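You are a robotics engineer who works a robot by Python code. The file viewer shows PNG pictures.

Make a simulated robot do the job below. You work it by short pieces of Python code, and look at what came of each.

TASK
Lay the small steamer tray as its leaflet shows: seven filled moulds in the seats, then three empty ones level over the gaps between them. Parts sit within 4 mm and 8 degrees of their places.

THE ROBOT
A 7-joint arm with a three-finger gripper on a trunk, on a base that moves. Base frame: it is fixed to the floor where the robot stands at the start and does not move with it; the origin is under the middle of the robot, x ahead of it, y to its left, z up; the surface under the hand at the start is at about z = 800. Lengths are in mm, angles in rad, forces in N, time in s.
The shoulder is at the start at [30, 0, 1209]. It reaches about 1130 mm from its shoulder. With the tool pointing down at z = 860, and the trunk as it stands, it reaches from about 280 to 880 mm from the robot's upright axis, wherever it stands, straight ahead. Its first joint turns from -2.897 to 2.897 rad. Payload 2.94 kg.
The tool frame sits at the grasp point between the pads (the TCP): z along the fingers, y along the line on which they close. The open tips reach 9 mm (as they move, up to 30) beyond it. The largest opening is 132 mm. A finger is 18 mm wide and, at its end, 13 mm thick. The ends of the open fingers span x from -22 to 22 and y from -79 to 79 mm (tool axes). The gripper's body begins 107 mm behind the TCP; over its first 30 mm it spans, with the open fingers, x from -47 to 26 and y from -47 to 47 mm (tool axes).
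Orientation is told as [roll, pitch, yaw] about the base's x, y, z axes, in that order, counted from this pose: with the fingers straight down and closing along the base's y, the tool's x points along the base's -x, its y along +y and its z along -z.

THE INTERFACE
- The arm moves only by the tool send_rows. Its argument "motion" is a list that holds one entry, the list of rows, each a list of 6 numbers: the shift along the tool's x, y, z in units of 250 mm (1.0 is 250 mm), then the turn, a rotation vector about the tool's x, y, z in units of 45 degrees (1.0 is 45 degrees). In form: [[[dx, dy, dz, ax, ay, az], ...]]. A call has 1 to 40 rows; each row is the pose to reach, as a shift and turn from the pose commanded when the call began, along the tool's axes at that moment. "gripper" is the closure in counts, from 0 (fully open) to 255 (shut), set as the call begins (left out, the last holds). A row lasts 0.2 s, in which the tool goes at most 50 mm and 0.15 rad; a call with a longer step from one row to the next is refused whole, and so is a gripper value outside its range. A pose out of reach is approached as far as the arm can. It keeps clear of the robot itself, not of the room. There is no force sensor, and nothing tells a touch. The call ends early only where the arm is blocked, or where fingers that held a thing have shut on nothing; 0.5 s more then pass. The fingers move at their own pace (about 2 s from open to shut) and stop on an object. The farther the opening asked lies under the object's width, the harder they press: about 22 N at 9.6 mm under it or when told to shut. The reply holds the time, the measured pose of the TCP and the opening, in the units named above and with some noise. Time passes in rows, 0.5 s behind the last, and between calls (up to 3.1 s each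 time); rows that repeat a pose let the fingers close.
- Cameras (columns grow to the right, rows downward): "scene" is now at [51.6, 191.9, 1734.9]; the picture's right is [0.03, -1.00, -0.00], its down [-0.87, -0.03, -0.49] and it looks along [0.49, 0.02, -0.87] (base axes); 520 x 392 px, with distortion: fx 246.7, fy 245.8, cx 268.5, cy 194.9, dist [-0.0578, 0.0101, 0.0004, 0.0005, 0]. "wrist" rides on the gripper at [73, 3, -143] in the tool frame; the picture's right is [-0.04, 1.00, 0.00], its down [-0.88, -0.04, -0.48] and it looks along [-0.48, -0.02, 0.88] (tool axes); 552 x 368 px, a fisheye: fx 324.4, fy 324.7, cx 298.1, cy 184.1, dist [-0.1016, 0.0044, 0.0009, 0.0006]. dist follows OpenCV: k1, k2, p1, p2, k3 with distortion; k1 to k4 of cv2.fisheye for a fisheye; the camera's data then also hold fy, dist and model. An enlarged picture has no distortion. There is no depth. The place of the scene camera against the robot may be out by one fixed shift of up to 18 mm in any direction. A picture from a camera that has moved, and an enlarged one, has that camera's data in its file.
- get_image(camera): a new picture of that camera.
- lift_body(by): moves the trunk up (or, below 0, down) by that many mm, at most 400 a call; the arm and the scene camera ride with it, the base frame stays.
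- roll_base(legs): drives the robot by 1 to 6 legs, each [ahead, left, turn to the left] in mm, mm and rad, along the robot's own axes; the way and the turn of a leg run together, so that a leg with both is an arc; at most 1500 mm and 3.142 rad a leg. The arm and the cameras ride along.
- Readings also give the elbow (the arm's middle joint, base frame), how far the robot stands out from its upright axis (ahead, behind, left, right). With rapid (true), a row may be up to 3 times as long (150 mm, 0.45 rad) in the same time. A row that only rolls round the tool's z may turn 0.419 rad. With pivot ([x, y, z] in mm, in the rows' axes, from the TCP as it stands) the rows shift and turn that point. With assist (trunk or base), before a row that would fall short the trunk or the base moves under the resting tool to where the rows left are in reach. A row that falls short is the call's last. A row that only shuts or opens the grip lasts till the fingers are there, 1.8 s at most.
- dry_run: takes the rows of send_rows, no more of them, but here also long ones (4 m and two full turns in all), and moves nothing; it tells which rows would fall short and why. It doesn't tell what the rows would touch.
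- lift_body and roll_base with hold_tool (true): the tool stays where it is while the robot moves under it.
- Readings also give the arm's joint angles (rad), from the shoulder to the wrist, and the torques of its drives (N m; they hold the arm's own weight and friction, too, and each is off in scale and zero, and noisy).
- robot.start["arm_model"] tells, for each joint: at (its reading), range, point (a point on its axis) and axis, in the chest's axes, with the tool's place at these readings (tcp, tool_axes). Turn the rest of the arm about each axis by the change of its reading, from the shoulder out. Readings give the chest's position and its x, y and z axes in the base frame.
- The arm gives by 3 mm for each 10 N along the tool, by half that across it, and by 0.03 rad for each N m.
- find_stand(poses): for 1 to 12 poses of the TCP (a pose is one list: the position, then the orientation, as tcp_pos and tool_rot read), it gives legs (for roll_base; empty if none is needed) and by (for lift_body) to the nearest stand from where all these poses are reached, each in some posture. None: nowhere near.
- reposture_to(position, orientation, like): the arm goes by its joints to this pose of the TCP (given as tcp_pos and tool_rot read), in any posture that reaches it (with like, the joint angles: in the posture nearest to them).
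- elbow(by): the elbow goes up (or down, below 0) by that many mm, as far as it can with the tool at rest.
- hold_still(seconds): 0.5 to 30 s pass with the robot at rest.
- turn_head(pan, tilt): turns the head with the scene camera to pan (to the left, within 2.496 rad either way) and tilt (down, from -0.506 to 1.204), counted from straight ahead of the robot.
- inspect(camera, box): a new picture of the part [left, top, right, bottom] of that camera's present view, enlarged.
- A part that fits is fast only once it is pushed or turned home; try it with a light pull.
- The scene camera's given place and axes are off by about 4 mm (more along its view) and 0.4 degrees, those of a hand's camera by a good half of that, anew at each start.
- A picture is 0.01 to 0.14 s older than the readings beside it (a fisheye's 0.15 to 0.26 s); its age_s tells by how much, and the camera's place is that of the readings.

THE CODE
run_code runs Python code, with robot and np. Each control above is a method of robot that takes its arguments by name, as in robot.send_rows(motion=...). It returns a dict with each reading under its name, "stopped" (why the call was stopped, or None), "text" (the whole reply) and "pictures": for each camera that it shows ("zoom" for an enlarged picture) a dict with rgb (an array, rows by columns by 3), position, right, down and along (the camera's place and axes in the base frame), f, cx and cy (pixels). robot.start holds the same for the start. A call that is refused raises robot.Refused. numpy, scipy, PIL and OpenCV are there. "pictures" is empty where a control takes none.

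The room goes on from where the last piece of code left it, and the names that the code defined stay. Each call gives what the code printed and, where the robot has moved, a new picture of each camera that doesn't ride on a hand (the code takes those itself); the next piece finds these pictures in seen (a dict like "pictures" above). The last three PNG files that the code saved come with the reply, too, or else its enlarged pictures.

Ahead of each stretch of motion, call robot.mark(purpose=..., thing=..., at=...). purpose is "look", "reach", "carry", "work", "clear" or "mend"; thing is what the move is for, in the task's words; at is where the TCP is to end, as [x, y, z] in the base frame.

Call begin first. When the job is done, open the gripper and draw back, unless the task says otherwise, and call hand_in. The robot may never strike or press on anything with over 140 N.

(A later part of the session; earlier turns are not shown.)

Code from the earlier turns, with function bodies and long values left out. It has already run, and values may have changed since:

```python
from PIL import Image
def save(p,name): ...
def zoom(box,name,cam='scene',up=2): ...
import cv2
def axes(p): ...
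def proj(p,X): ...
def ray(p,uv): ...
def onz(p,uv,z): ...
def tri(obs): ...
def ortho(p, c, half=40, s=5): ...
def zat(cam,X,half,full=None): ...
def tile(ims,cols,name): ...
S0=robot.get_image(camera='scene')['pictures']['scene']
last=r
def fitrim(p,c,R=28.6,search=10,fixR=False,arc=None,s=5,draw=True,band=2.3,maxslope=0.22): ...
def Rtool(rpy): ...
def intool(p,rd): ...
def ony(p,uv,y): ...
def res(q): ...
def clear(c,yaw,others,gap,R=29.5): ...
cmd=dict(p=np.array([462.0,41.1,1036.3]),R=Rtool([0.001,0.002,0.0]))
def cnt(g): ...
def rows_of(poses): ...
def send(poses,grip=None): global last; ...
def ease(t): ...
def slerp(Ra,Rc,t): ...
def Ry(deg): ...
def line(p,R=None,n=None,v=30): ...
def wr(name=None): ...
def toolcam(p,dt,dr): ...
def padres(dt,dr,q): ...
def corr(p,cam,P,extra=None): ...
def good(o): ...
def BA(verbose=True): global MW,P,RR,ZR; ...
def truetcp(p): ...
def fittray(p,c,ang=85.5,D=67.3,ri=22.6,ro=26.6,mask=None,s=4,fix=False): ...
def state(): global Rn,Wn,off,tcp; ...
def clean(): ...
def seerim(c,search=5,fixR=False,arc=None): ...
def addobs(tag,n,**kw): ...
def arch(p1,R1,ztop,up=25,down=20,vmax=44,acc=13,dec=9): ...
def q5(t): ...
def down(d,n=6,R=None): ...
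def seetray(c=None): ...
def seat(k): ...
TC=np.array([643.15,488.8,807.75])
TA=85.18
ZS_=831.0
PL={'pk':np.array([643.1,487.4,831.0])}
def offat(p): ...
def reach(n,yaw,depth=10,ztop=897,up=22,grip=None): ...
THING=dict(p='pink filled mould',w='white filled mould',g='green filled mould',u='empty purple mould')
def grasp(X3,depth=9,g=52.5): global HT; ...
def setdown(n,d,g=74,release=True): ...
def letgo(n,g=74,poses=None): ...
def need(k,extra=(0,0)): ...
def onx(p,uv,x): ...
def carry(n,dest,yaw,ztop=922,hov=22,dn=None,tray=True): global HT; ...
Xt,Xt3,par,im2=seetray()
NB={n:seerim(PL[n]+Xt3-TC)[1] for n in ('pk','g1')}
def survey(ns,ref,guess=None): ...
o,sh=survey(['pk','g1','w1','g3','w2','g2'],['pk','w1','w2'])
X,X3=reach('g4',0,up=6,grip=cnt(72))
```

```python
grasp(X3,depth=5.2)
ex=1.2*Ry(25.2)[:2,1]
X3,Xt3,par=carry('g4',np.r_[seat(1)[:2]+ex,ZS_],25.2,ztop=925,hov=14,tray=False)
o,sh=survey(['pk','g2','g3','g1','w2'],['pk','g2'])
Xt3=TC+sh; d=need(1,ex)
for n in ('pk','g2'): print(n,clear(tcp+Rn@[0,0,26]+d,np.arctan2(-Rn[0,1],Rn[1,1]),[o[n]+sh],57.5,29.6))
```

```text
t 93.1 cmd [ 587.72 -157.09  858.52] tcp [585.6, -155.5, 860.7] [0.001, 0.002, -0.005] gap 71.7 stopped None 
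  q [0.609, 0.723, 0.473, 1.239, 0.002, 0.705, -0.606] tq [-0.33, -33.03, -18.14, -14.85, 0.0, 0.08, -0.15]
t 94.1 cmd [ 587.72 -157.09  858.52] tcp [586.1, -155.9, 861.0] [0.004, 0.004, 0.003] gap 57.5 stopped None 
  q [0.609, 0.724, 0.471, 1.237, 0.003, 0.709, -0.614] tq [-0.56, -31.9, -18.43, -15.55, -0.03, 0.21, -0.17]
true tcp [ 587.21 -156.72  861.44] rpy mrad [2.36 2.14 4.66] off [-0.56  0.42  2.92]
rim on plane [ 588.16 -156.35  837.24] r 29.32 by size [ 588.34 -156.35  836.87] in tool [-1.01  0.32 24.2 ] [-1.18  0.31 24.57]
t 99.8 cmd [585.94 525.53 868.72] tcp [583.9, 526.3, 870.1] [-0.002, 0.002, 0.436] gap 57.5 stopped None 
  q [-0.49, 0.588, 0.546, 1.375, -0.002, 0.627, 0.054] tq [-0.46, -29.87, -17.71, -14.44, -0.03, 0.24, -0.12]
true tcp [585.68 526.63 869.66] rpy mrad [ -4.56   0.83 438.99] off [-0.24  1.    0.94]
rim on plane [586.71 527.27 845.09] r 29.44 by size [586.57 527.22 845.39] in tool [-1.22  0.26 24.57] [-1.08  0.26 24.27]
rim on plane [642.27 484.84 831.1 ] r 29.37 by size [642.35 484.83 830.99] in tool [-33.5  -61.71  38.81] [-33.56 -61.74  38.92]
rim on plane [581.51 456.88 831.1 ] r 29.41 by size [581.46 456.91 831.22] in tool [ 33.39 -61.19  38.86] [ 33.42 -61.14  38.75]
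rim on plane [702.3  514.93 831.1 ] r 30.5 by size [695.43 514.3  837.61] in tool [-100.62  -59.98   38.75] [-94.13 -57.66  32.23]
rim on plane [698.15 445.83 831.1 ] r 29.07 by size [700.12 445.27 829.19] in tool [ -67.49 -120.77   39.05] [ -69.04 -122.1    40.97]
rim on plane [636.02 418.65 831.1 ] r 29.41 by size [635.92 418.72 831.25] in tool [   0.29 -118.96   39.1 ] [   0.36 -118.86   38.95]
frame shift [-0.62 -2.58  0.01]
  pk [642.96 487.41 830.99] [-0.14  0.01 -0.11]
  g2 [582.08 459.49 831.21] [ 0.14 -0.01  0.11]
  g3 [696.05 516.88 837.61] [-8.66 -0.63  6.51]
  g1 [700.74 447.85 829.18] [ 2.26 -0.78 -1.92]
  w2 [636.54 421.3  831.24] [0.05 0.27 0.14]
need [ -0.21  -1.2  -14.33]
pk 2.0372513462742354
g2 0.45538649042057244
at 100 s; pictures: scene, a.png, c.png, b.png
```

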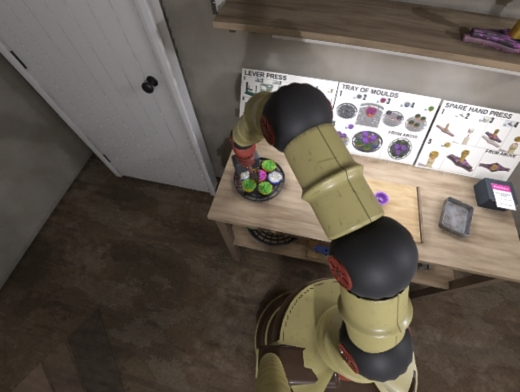

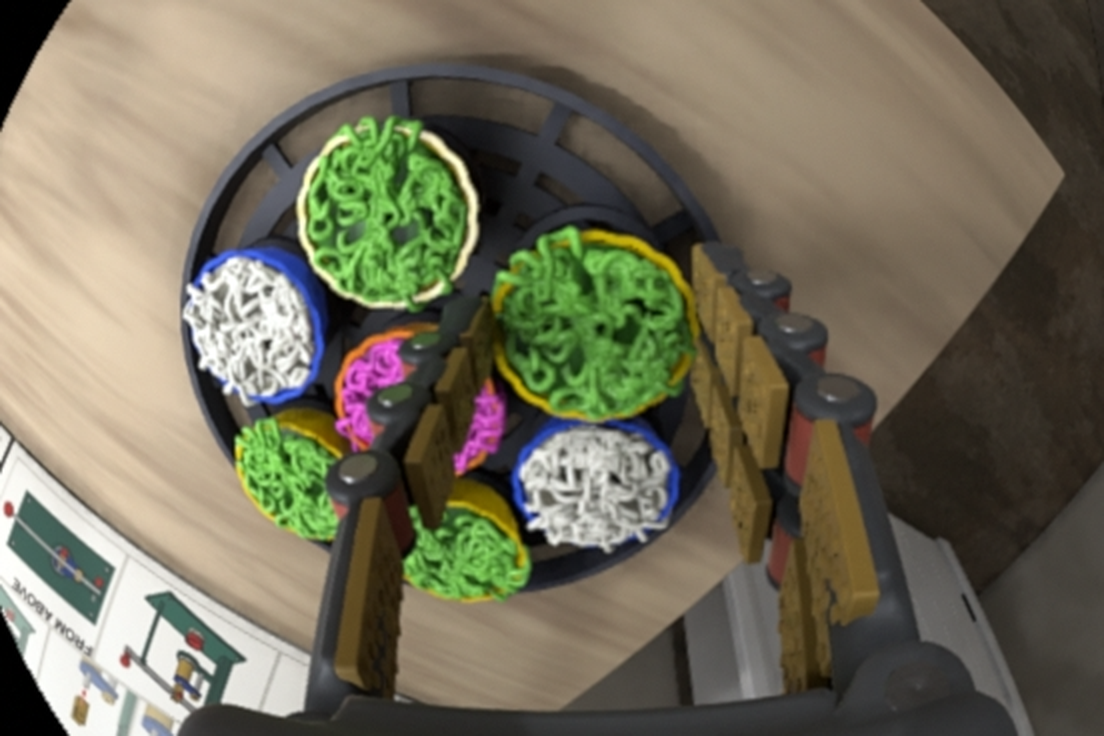

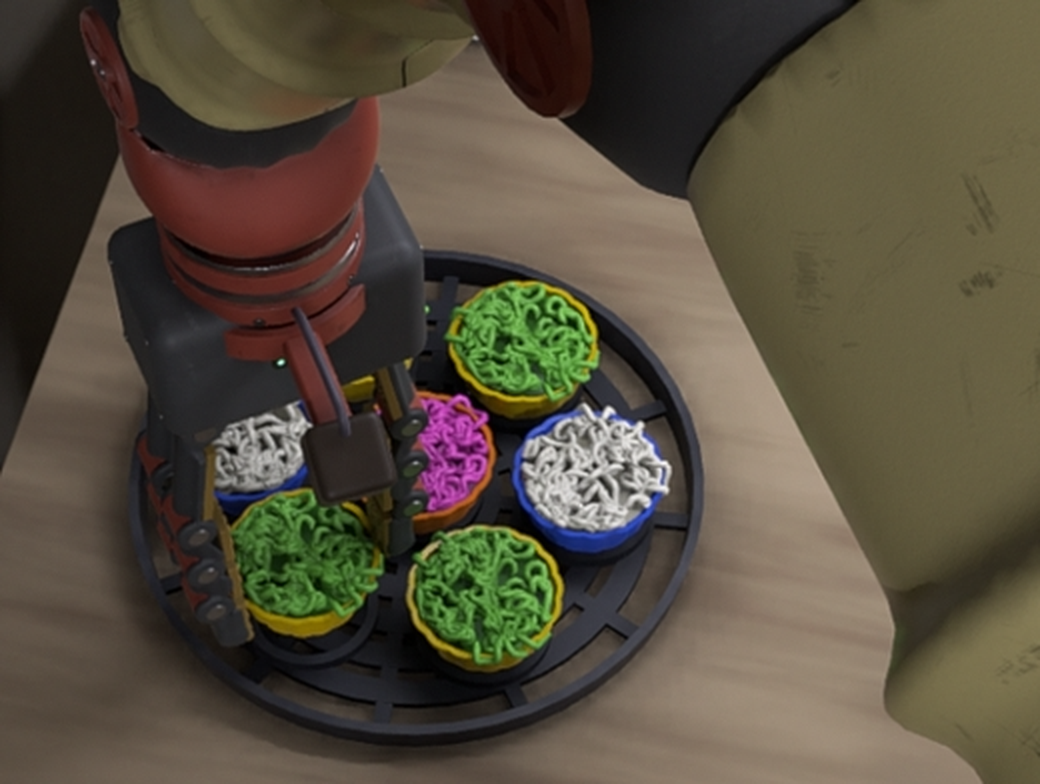

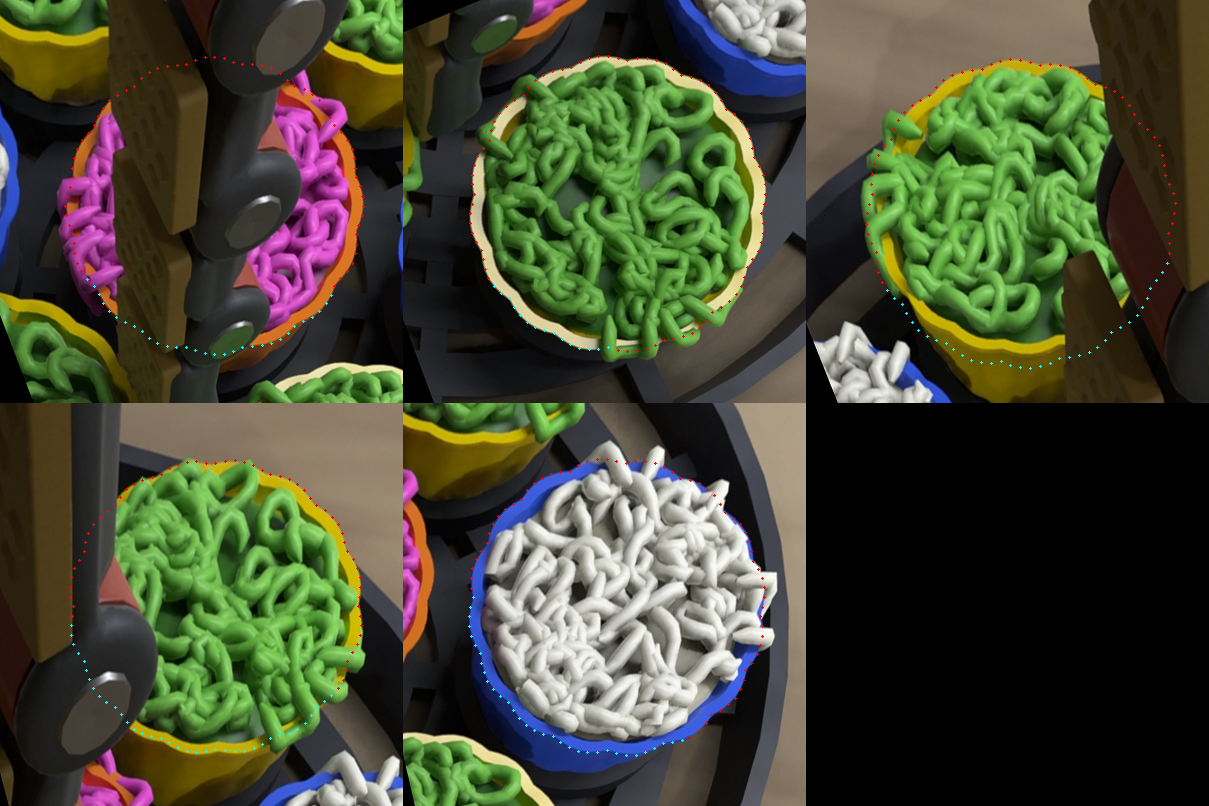

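```python
setdown('g4',[0.3,-0.2,-14.0],release=False)
X3=tcp+Rn@HT
o,sh=survey(['pk','g2','w2','w1'],['w2','g2']); Xt3=TC+sh; d=need(1)
for n in ('pk','g2'): print(n,[clear(tcp+Rn@[0,0,26],np.arctan2(-Rn[0,1],Rn[1,1]),[o[n]+sh],g,29.6) for g in (57.5,63)])
zoom([160,90,300,230],'a.png','wrist'); zoom([225,135,312,205],'c.png');
```

```text
t 101.1 cmd [586.24 525.33 854.72] tcp [584.2, 525.1, 856.2] [-0.002, 0.004, 0.436] gap 57.5 stopped None 
  q [-0.49, 0.611, 0.552, 1.361, -0.003, 0.611, 0.054] tq [-0.55, -30.26, -17.99, -14.29, -0.09, 0.15, -0.14]
true tcp [585.61 527.69 855.81] rpy mrad [ -2.54   1.4  437.98] off [-0.63  2.3   1.09]
rim on plane [640.8  487.76 831.1 ] r 29.19 by size [641.63 487.69 830.02] in tool [-33.08 -59.5   24.81] [-33.8  -59.92  25.89]
rim on plane [580.38 459.99 831.1 ] r 29.23 by size [580.74 459.78 830.2 ] in tool [ 33.41 -59.02  24.9 ] [ 33.17 -59.37  25.81]
rim on plane [634.45 421.94 831.1 ] r 29.19 by size [635.24 421.44 830.02] in tool [   0.58 -116.42   25.  ] [   0.08 -117.21   26.09]
rim on plane [646.67 555.84 831.1 ] r 29.18 by size [647.61 556.24 829.94] in tool [-67.28  -0.34  24.61] [-68.29  -0.37  25.78]
frame shift [-1.22  0.34 -0.99]
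  pk [642.85 487.35 831.01] [-0.25 -0.05 -0.09]
  g2 [581.97 459.44 831.19] [ 0.02 -0.06  0.09]
  w2 [636.47 421.1  831.01] [-0.02  0.06 -0.09]
  w1 [648.83 555.9  830.93] [-0.05 -0.27 -0.17]
need [-0.21 -0.46 -1.48]
pk [np.float64(1.142978098456009), np.float64(-0.39769240886680635)]
g2 [np.float64(0.31054847892533743), np.float64(-1.2220573481068797)]
at 101 s; pictures: scene, b.png, a.png, c.png
```

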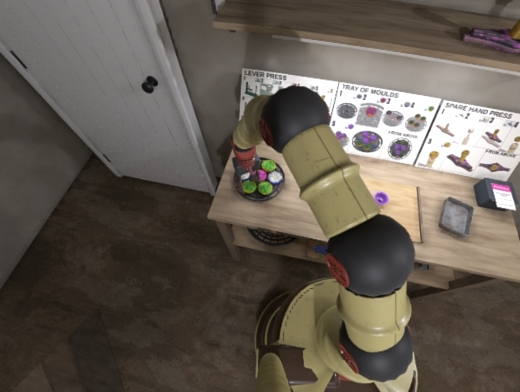

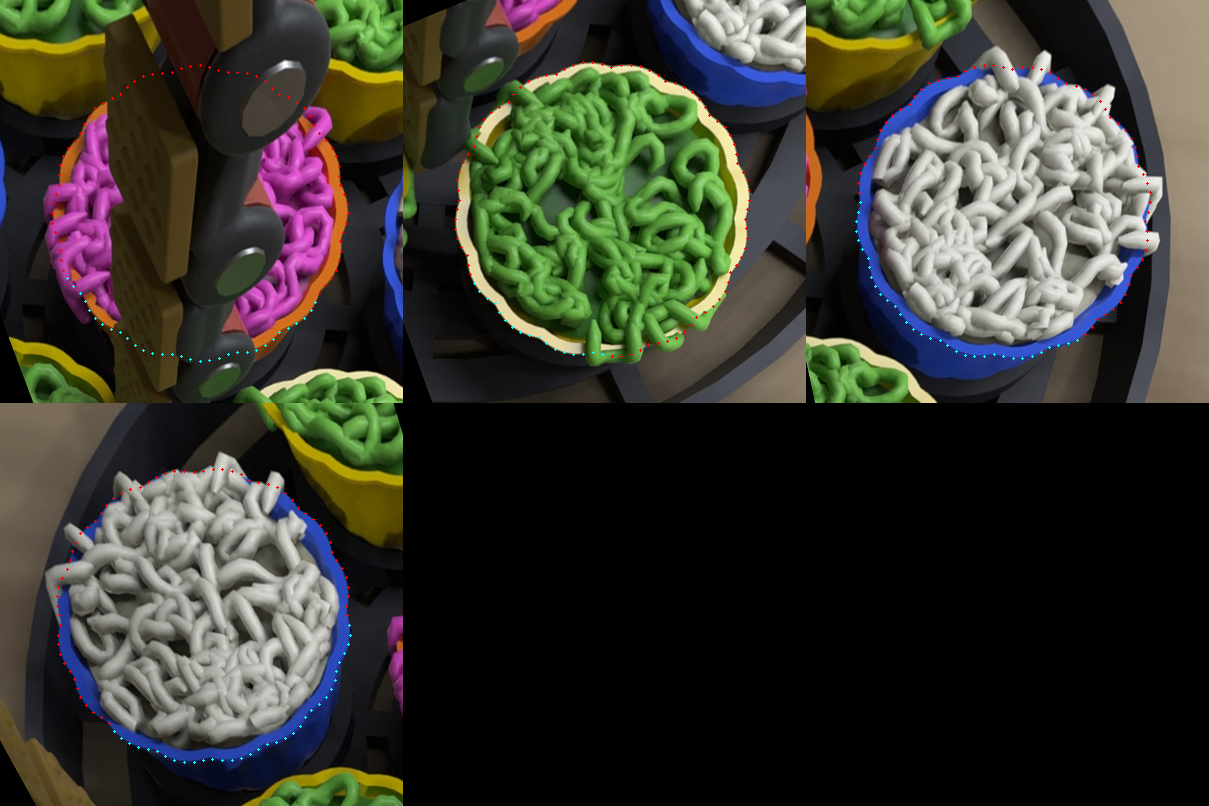

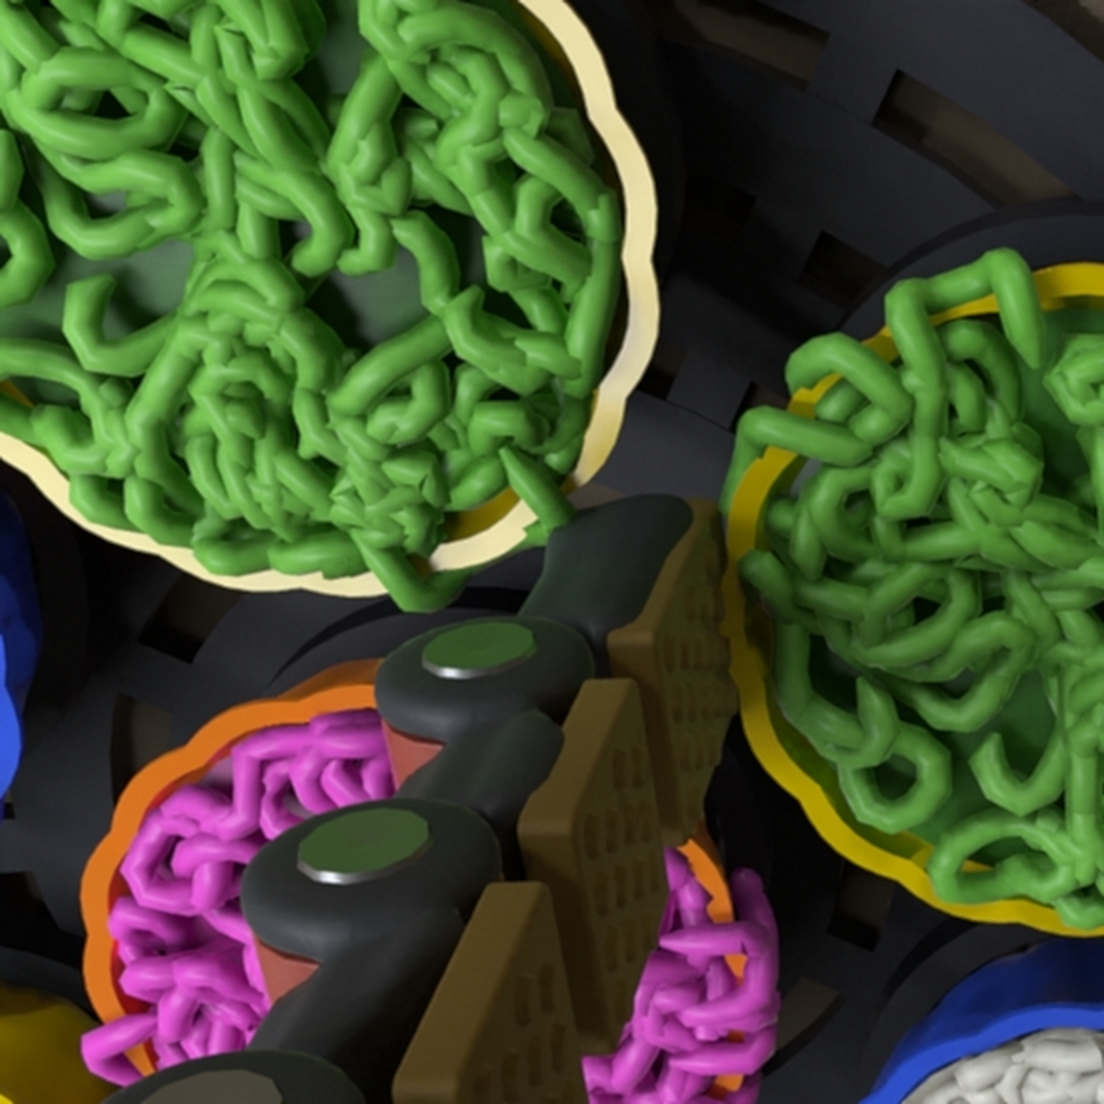

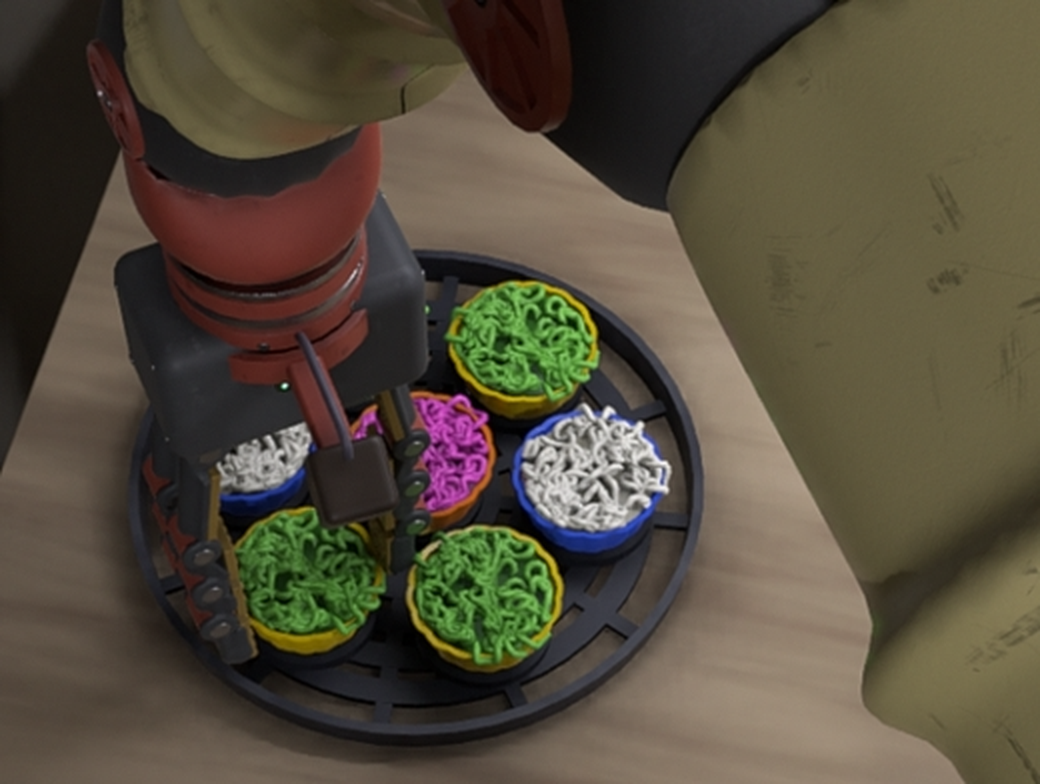

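```python
robot.mark(purpose='clear',thing=THING['g'],at=list(map(float,cmd['p']+[0,0,20])))
ey=cmd['R'][:,1]
send([(cmd['p']+0.4*ey,cmd['R']),(cmd['p']+1.0*ey,cmd['R'])],cnt(62.7)); state()
o,sh=survey(['pk','g2','w1','w2','g4'],['w2','w1'],{'g4':tcp+Rn@HT}); PL['g4']=o['g4']; print(PL['g4']-seat(1))
assert last['finger_gap']>61.5
send(line(cmd['p']+[0,0,18],n=3)); state()
o,sh=survey(['pk','g2','w1','w2','g4'],['w1','w2']); print(o['g4']-seat(1)); wr('a.png'); zoom([225,135,312,205],'c.png');
```

```text
t 102.3 cmd [585.81 526.23 854.72] tcp [584.5, 527.8, 855.3] [-0.002, 0.003, 0.438] gap 62.9 stopped None 
  q [-0.492, 0.611, 0.552, 1.363, -0.003, 0.613, 0.058] tq [-0.86, -30.55, -17.34, -13.56, -0.14, 0.05, -0.07]
true tcp [584.29 527.59 856.32] rpy mrad [ -5.73   2.75 439.4 ] off [-1.53  1.22  1.6 ]
rim on plane [640.69 486.66 831.1 ] r 29.44 by size [640.45 486.69 831.41] in tool [-33.7  -60.88  25.48] [-33.49 -60.77  25.17]
rim on plane [579.84 458.61 831.1 ] r 29.49 by size [579.61 458.75 831.67] in tool [ 33.3  -60.39  25.66] [ 33.45 -60.17  25.09]
rim on plane [646.37 555.24 831.1 ] r 29.4 by size [646.3  555.21 831.2 ] in tool [-68.02  -1.24  25.04] [-67.93  -1.24  24.95]
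rim on plane [634.52 420.17 831.1 ] r 29.43 by size [634.33 420.3  831.37] in tool [   0.16 -118.43   25.9 ] [   0.29 -118.24   25.64]
rim on plane [585.01 528.02 832.05] r 29.29 by size [585.26 528.12 831.49] in tool [-0.9   0.22 24.27] [-1.17  0.21 24.83]
frame shift [-2.37 -0.85  0.18]
  pk [642.82 487.54 831.23] [-0.28  0.14  0.13]
  g2 [581.99 459.6  831.49] [0.04 0.09 0.39]
  w1 [648.67 556.06 831.01] [-0.21 -0.12 -0.09]
  w2 [636.7  421.15 831.19] [0.21 0.12 0.09]
  g4 [587.63 528.97 831.31] 
[ 0.14  1.45 23.56]
t 103.3 cmd [585.81 526.23 872.72] tcp [585.1, 526.6, 874.5] [-0.001, 0.002, 0.438] gap 62.9 stopped None 
  q [-0.49, 0.583, 0.543, 1.375, -0.003, 0.635, 0.056] tq [-0.78, -29.4, -17.57, -14.31, -0.09, 0.24, -0.08]
true tcp [584.49 528.86 873.81] rpy mrad [ -2.78   1.36 439.47] off [-1.33  2.56  1.09]
rim on plane [642.21 488.53 831.1 ] r 29.55 by size [641.51 488.59 832.08] in tool [-35.13 -60.94  42.83] [-34.53 -60.59  41.85]
rim on plane [580.77 460.13 831.1 ] r 29.58 by size [580.34 460.38 832.27] in tool [ 32.55 -60.5   42.92] [ 32.83 -60.09  41.75]
rim on plane [647.88 557.43 831.1 ] r 29.52 by size [647.29 557.18 831.91] in tool [-69.59  -1.    42.62] [-68.94  -0.98  41.81]
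rim on plane [635.75 422.01 831.1 ] r 29.54 by size [635.12 422.41 832.03] in tool [  -0.99 -118.39   43.04] [  -0.59 -117.76   42.1 ]
rim on plane [586.6  530.24 831.31] r 29.55 by size [586.2  530.07 832.31] in tool [-2.56  0.47 42.5 ] [-2.12  0.49 41.5 ]
frame shift [-1.48  1.19  0.87]
  pk [642.99 487.4  831.21] [-0.11 -0.    0.11]
  g2 [581.82 459.19 831.4 ] [-0.12 -0.31  0.3 ]
  w1 [648.77 555.99 831.04] [-0.11 -0.18 -0.06]
  w2 [636.6  421.22 831.16] [0.11 0.18 0.06]
  g4 [587.68 528.88 831.44] [ 0.05 -0.08  0.13]
[ 0.19  1.37 23.69]
at 103 s; pictures: scene, b.png, a.png, c.png
```

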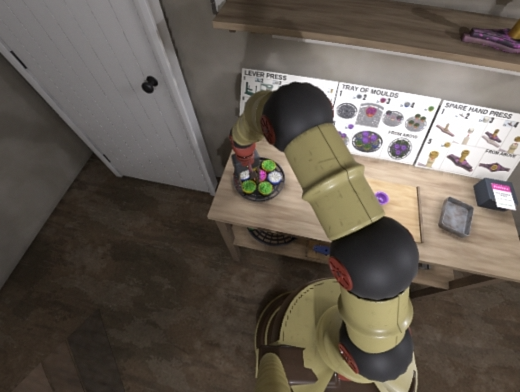

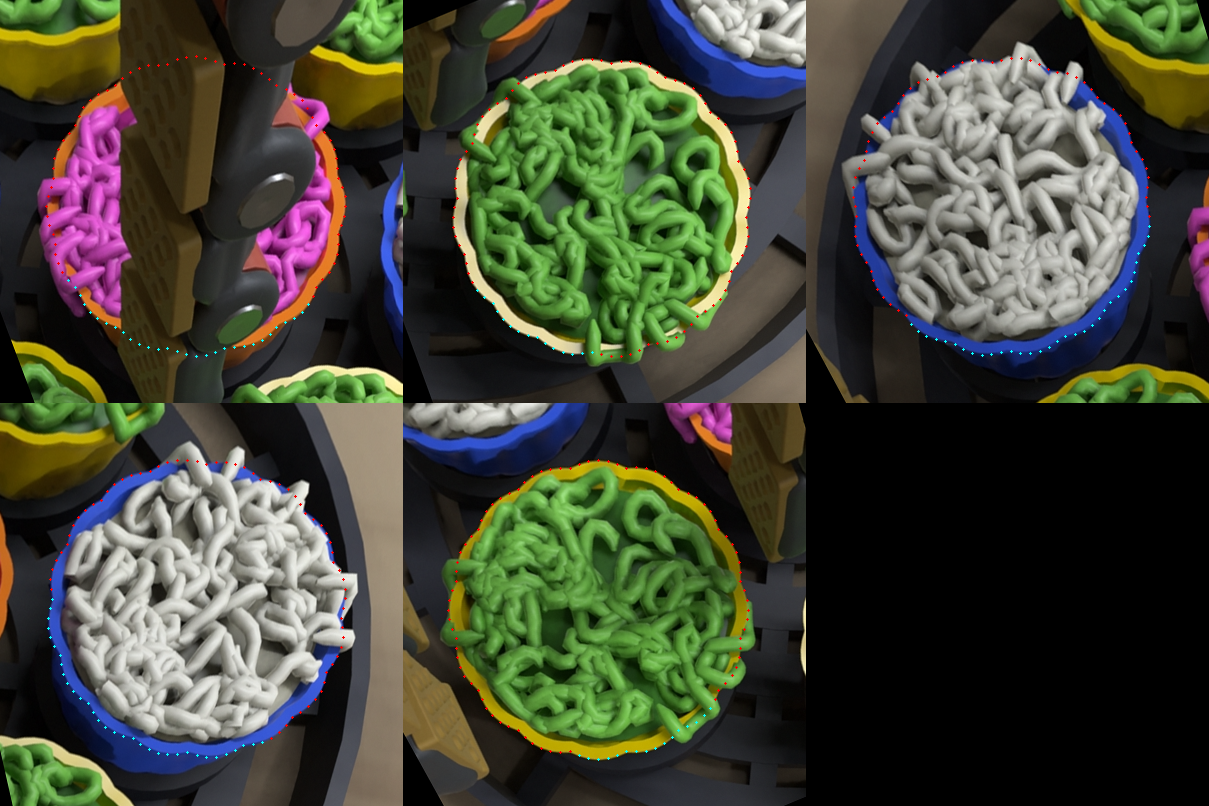

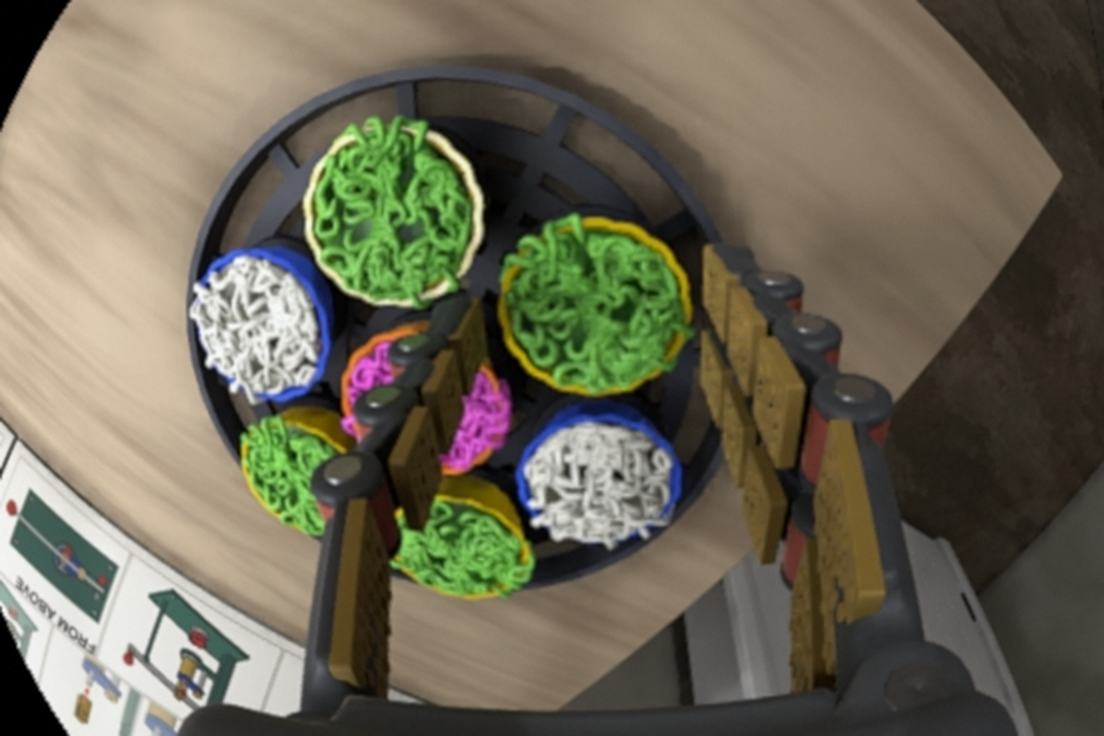

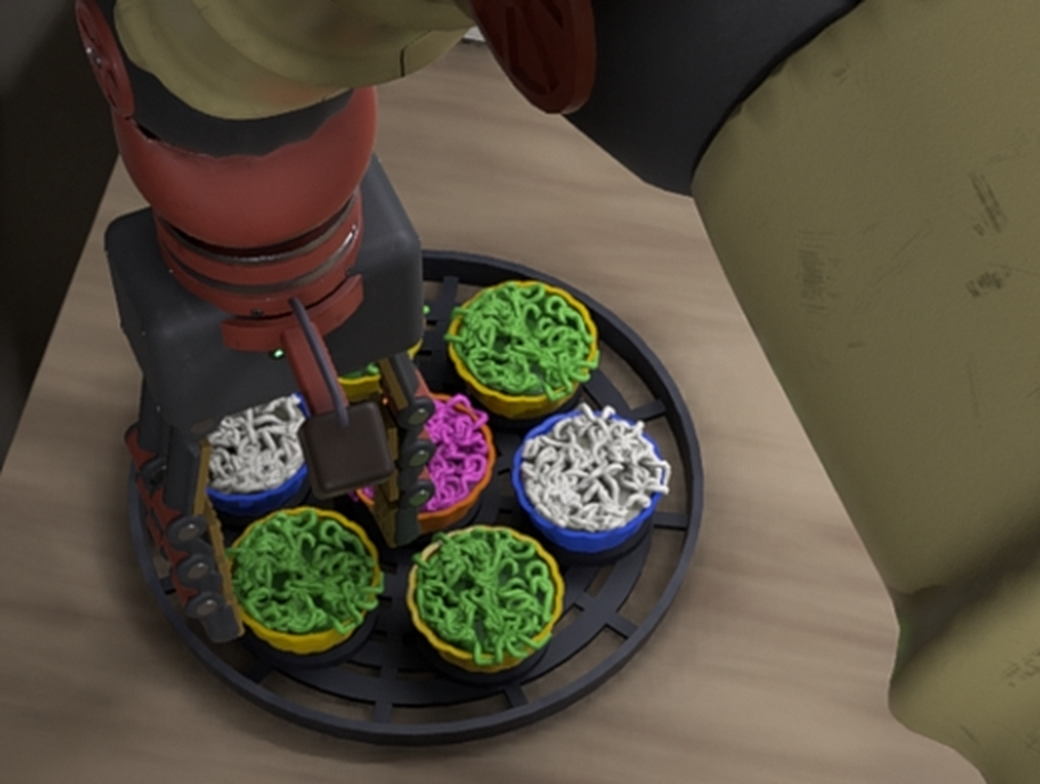

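```python
for n in ('pk','g2','g4'): PL[n]=np.r_[o[n][:2],831.1]
X,X3=reach('u1',50,up=6,grip=cnt(72))
Lf=zoom([330,75,445,165],'c.png')
ZT7=zoom([225,140,312,210],'a.png')
```

```text
t 107.6 cmd [551.58 123.69 879.96] tcp [549.7, 125.8, 880.4] [-0.001, 0.003, 0.871] gap 71.4 stopped None 
  q [0.201, 0.372, 0.653, 1.627, -0.005, 0.487, -1.065] tq [-0.9, -25.29, -15.73, -11.34, -0.14, 0.16, -0.08]
true tcp [550.22 125.96 881.27] rpy mrad [ -1.76   3.25 869.98] off [-1.38  2.18  1.31]
rim on plane [552.13 127.63 834.94] r 29.61 by size [551.72 127.19 836.36] in tool [-2.66 -0.3  46.32] [-2.06 -0.27 44.91]
from expected [0.04 2.1  0.41]
at 108 s; pictures: scene, b.png, c.png, a.png
```

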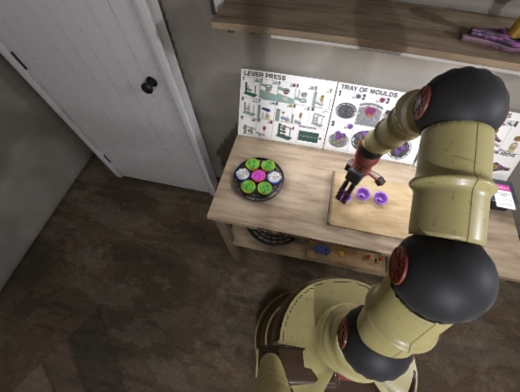

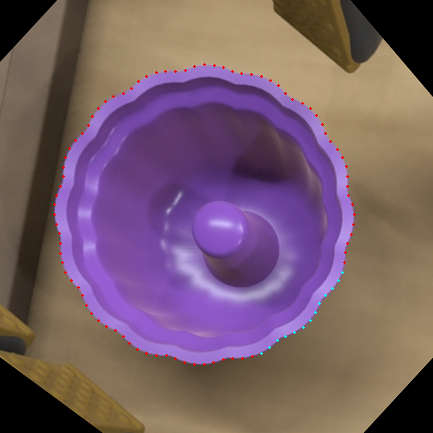

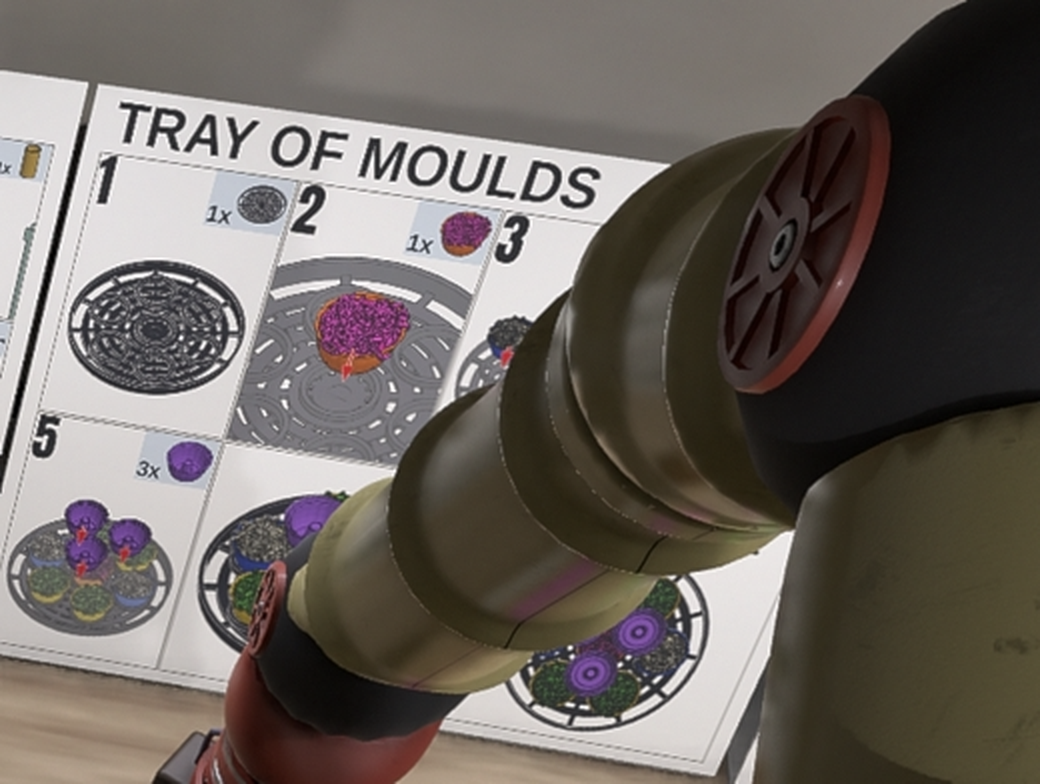

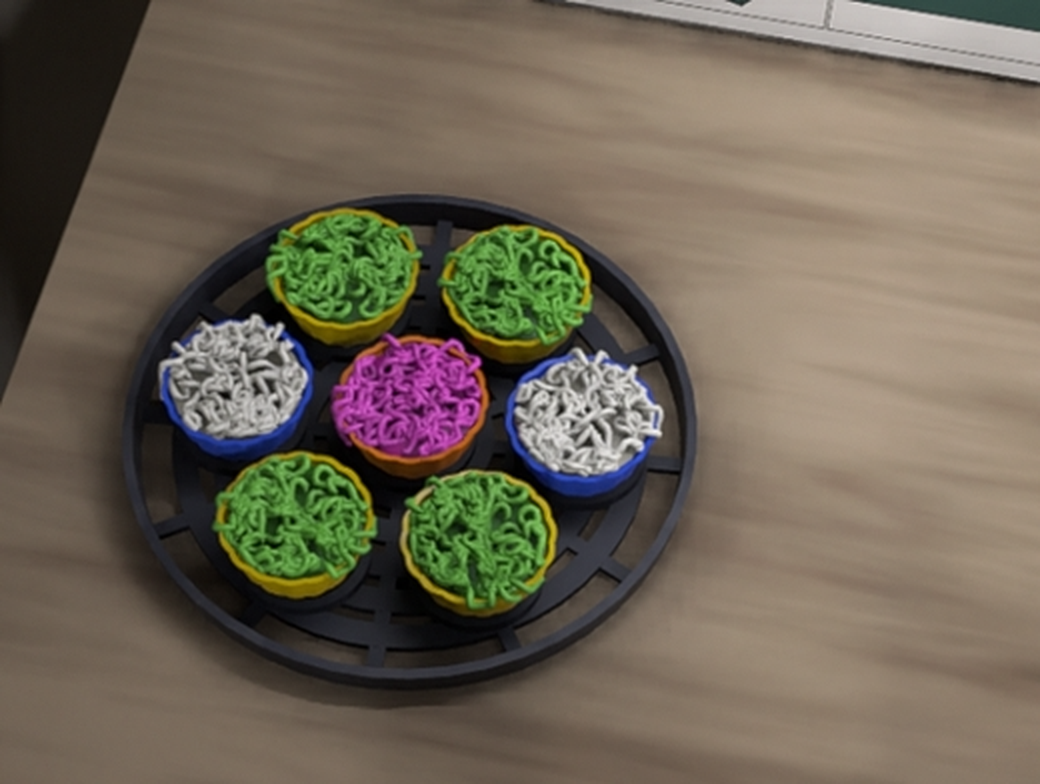

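```python
wr('a.png')
# leaflet plane from the first head picture
cs=np.array([(72,28),(483,88),(391,362),(35,300)],float)
S0c=corr(S0,'S',P); Lc=corr(Lf,'S',P)
TL,_=tri([(S0c,(282.6,80.5)),(Lc,(97/2,84/2))]); BR=onz(Lc,(714/2,776/2),803)[0]; print(TL,BR)
L2=zoom([0,215,150,350],'b.png','wrist')
```

```text
[ 953.36  165.68 1074.91] [ 745.93 -224.96  803.  ]
at 108 s; pictures: a.png, b.png
```

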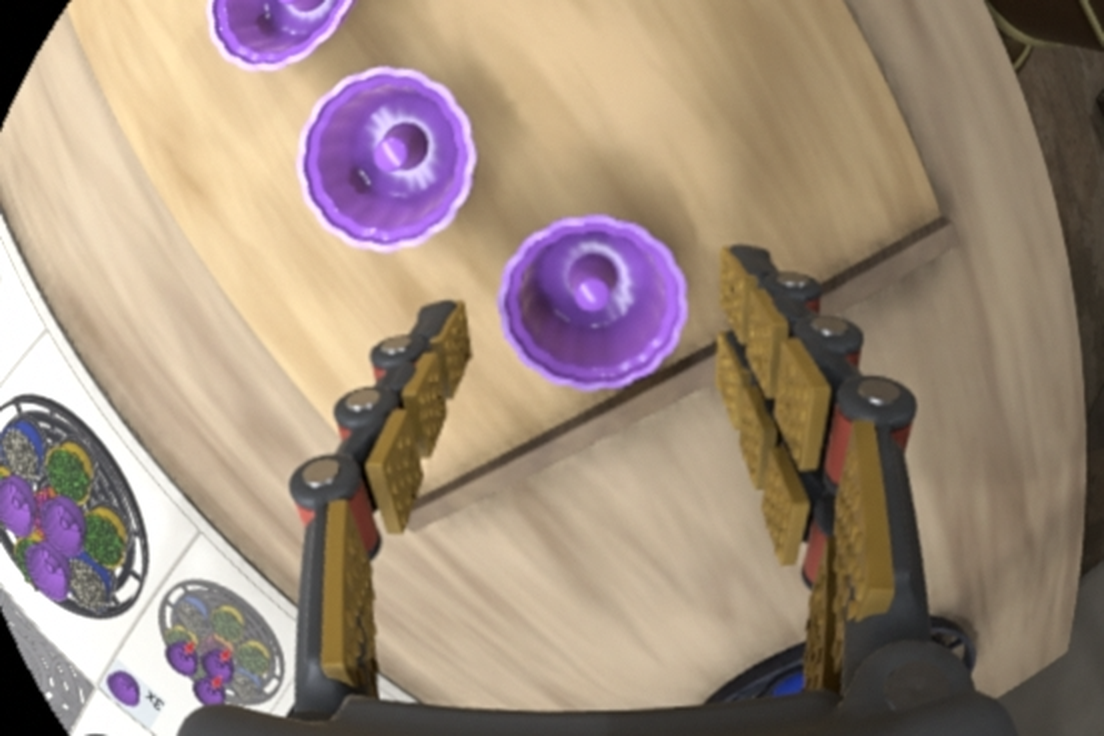

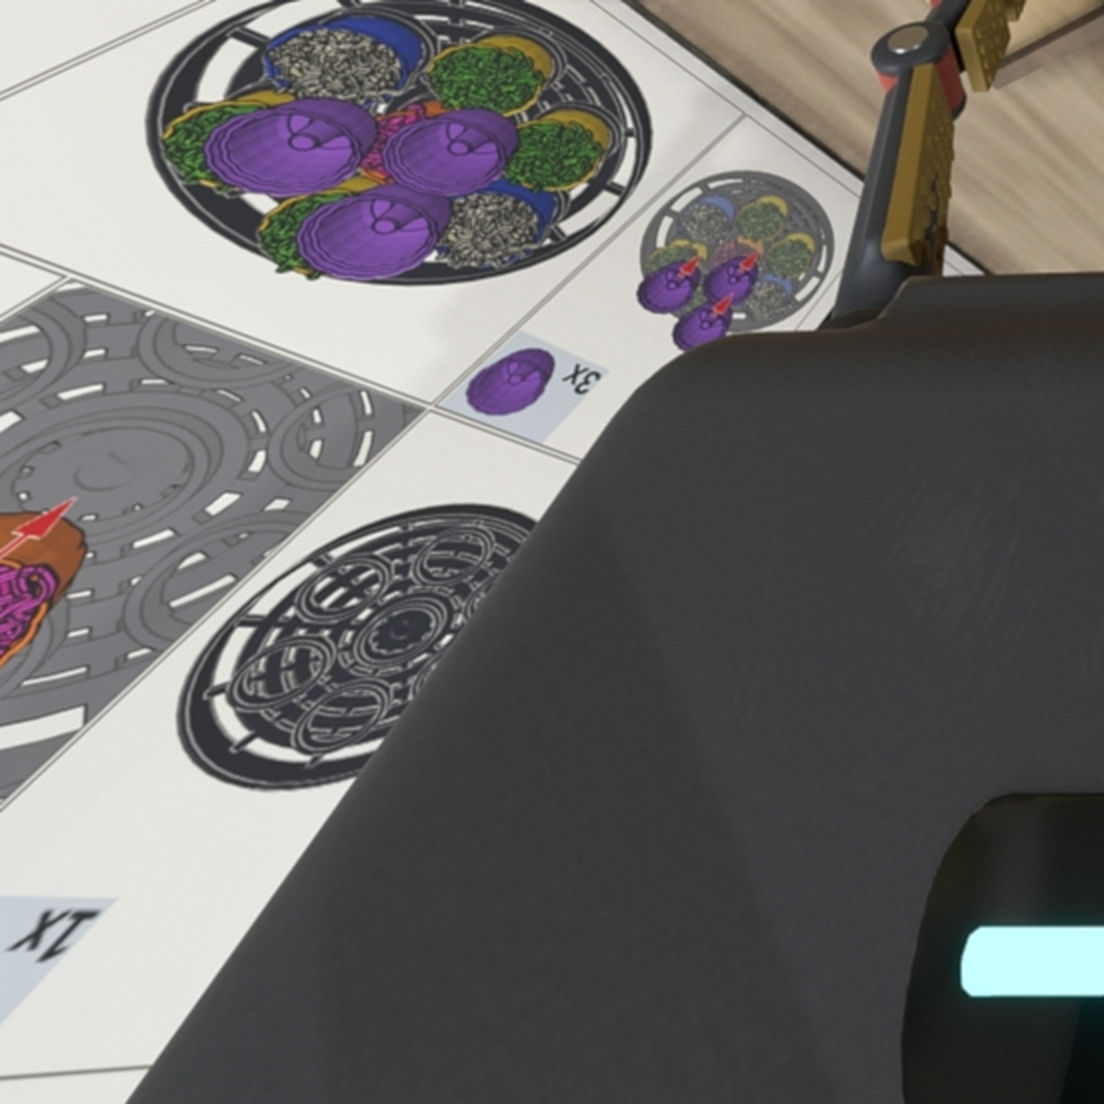

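```python
L3=robot.inspect(camera='wrist',box=[0,190,90,315])['pictures']['zoom']
u=-np.array([0.177,0.984,0]); u/=np.linalg.norm(u); v=(BR-TL)-((BR-TL)@u)*u; print((BR-TL)@u,np.linalg.norm(v)); v/=np.linalg.norm(v)
A,B=np.meshgrid(np.arange(85,270,1/6),np.arange(165,300,1/6))
uv=proj(corr(L3,'W',P),TL+A.reshape(-1,1)*u+B.reshape(-1,1)*v).astype(np.float32)
LR=cv2.remap(L3['rgb'],uv[:,0].reshape(A.shape),uv[:,1].reshape(A.shape),cv2.INTER_CUBIC); Image.fromarray(LR).save('a.png')
```

```text
421.19343861845886 303.575715102459
at 108 s; pictures: a.png
```

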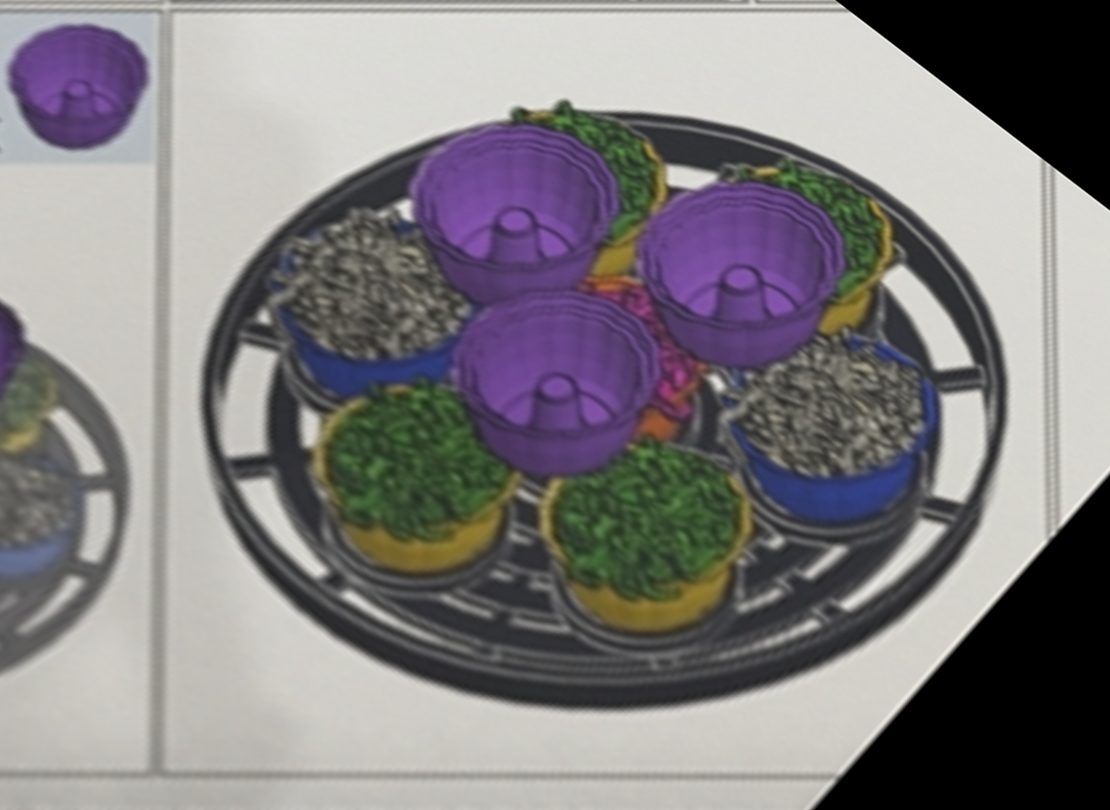

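```python
def gap(a): a=np.radians(TA+a); return np.r_[TC[:2]+39.0*np.array([np.cos(a),np.sin(a)]),831.1+29.5]
GP={'u1':gap(-150),'u2':gap(-30),'u3':gap(90)}; print(GP)
print([np.mean([PL[m] for m in t],0) for t in (('pk','w2','g1'),('pk','w1','g3'),('pk','g2','g4'))])
grasp(X3,depth=9)
X3,_,_=carry('u1',GP['u1'],45,ztop=925,hov=16,dn=10,tray=False)
o,sh=survey(['w2','g2','g4'],['w2','g2']); d=GP['u1']+sh-X3; print('need',d)
```

```text
{'u1': array([659.74, 453.51, 860.6 ]), 'u2': array([665.42, 520.82, 860.6 ]), 'u3': array([604.29, 492.08, 860.6 ])}
[array([659.32, 452.36, 831.1 ]), array([665.53, 520.36, 831.1 ]), array([604.16, 491.82, 831.1 ])]
t 108.8 cmd [552.92 124.86 855.46] tcp [552.6, 126.8, 857.0] [-0.001, 0.005, 0.871] gap 71.4 stopped None 
  q [0.197, 0.417, 0.667, 1.6, -0.005, 0.454, -1.063] tq [-0.37, -26.27, -15.88, -10.83, -0.09, 0.13, -0.17]
t 110.0 cmd [552.92 124.86 855.46] tcp [552.6, 126.8, 856.8] [-0.001, 0.005, 0.871] gap 57.1 stopped None 
  q [0.197, 0.419, 0.667, 1.6, -0.007, 0.456, -1.061] tq [-0.52, -25.33, -15.57, -11.15, -0.11, 0.16, -0.1]
true tcp [553.72 128.15 857.24] rpy mrad [ -0.65   3.63 870.73] off [0.76 3.22 1.78]
rim on plane [552.63 127.57 836.84] r 29.25 by size [552.86 127.82 836.11] in tool [ 1.08  0.47 20.4 ] [ 0.73  0.46 21.13]
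t 113.9 cmd [660.49 451.57 896.79] tcp [658.1, 453.0, 897.2] [-0.006, 0.001, 0.791] gap 57.1 stopped None 
  q [-0.34, 0.63, 0.496, 1.278, -0.007, 0.733, -0.445] tq [-0.28, -31.93, -18.35, -15.15, -0.04, 0.04, -0.15]
true tcp [659.71 453.47 898.63] rpy mrad [ -6.33  -0.02 791.41] off [-0.68  1.79  1.84]
rim on plane [658.99 453.16 877.49] r 29.38 by size [658.99 453.17 877.47] in tool [ 0.72  0.44 21.14] [ 0.72  0.44 21.15]
rim on plane [635.97 419.76 831.1 ] r 29.53 by size [635.81 419.68 832.08] in tool [40.66 -6.37 67.57] [40.83 -6.33 66.59]
rim on plane [580.76 457.97 831.1 ] r 29.59 by size [580.91 457.58 832.53] in tool [52.29 59.75 67.15] [52.46 59.36 65.72]
rim on plane [586.69 528.14 831.1 ] r 29.54 by size [586.78 527.48 832.19] in tool [ -1.8  104.85  66.86] [ -1.38 104.32  65.77]
frame shift [-0.79 -1.48  1.2 ]
  w2 [636.61 421.16 830.88] [ 0.12  0.13 -0.22]
  g2 [581.7  459.06 831.32] [-0.12 -0.13  0.22]
  g4 [587.57 528.96 830.99] [-0.11  0.08 -0.11]
need [ -0.04  -1.15 -15.67]
at 114 s; pictures: scene, a.png, c.png, b.png
```

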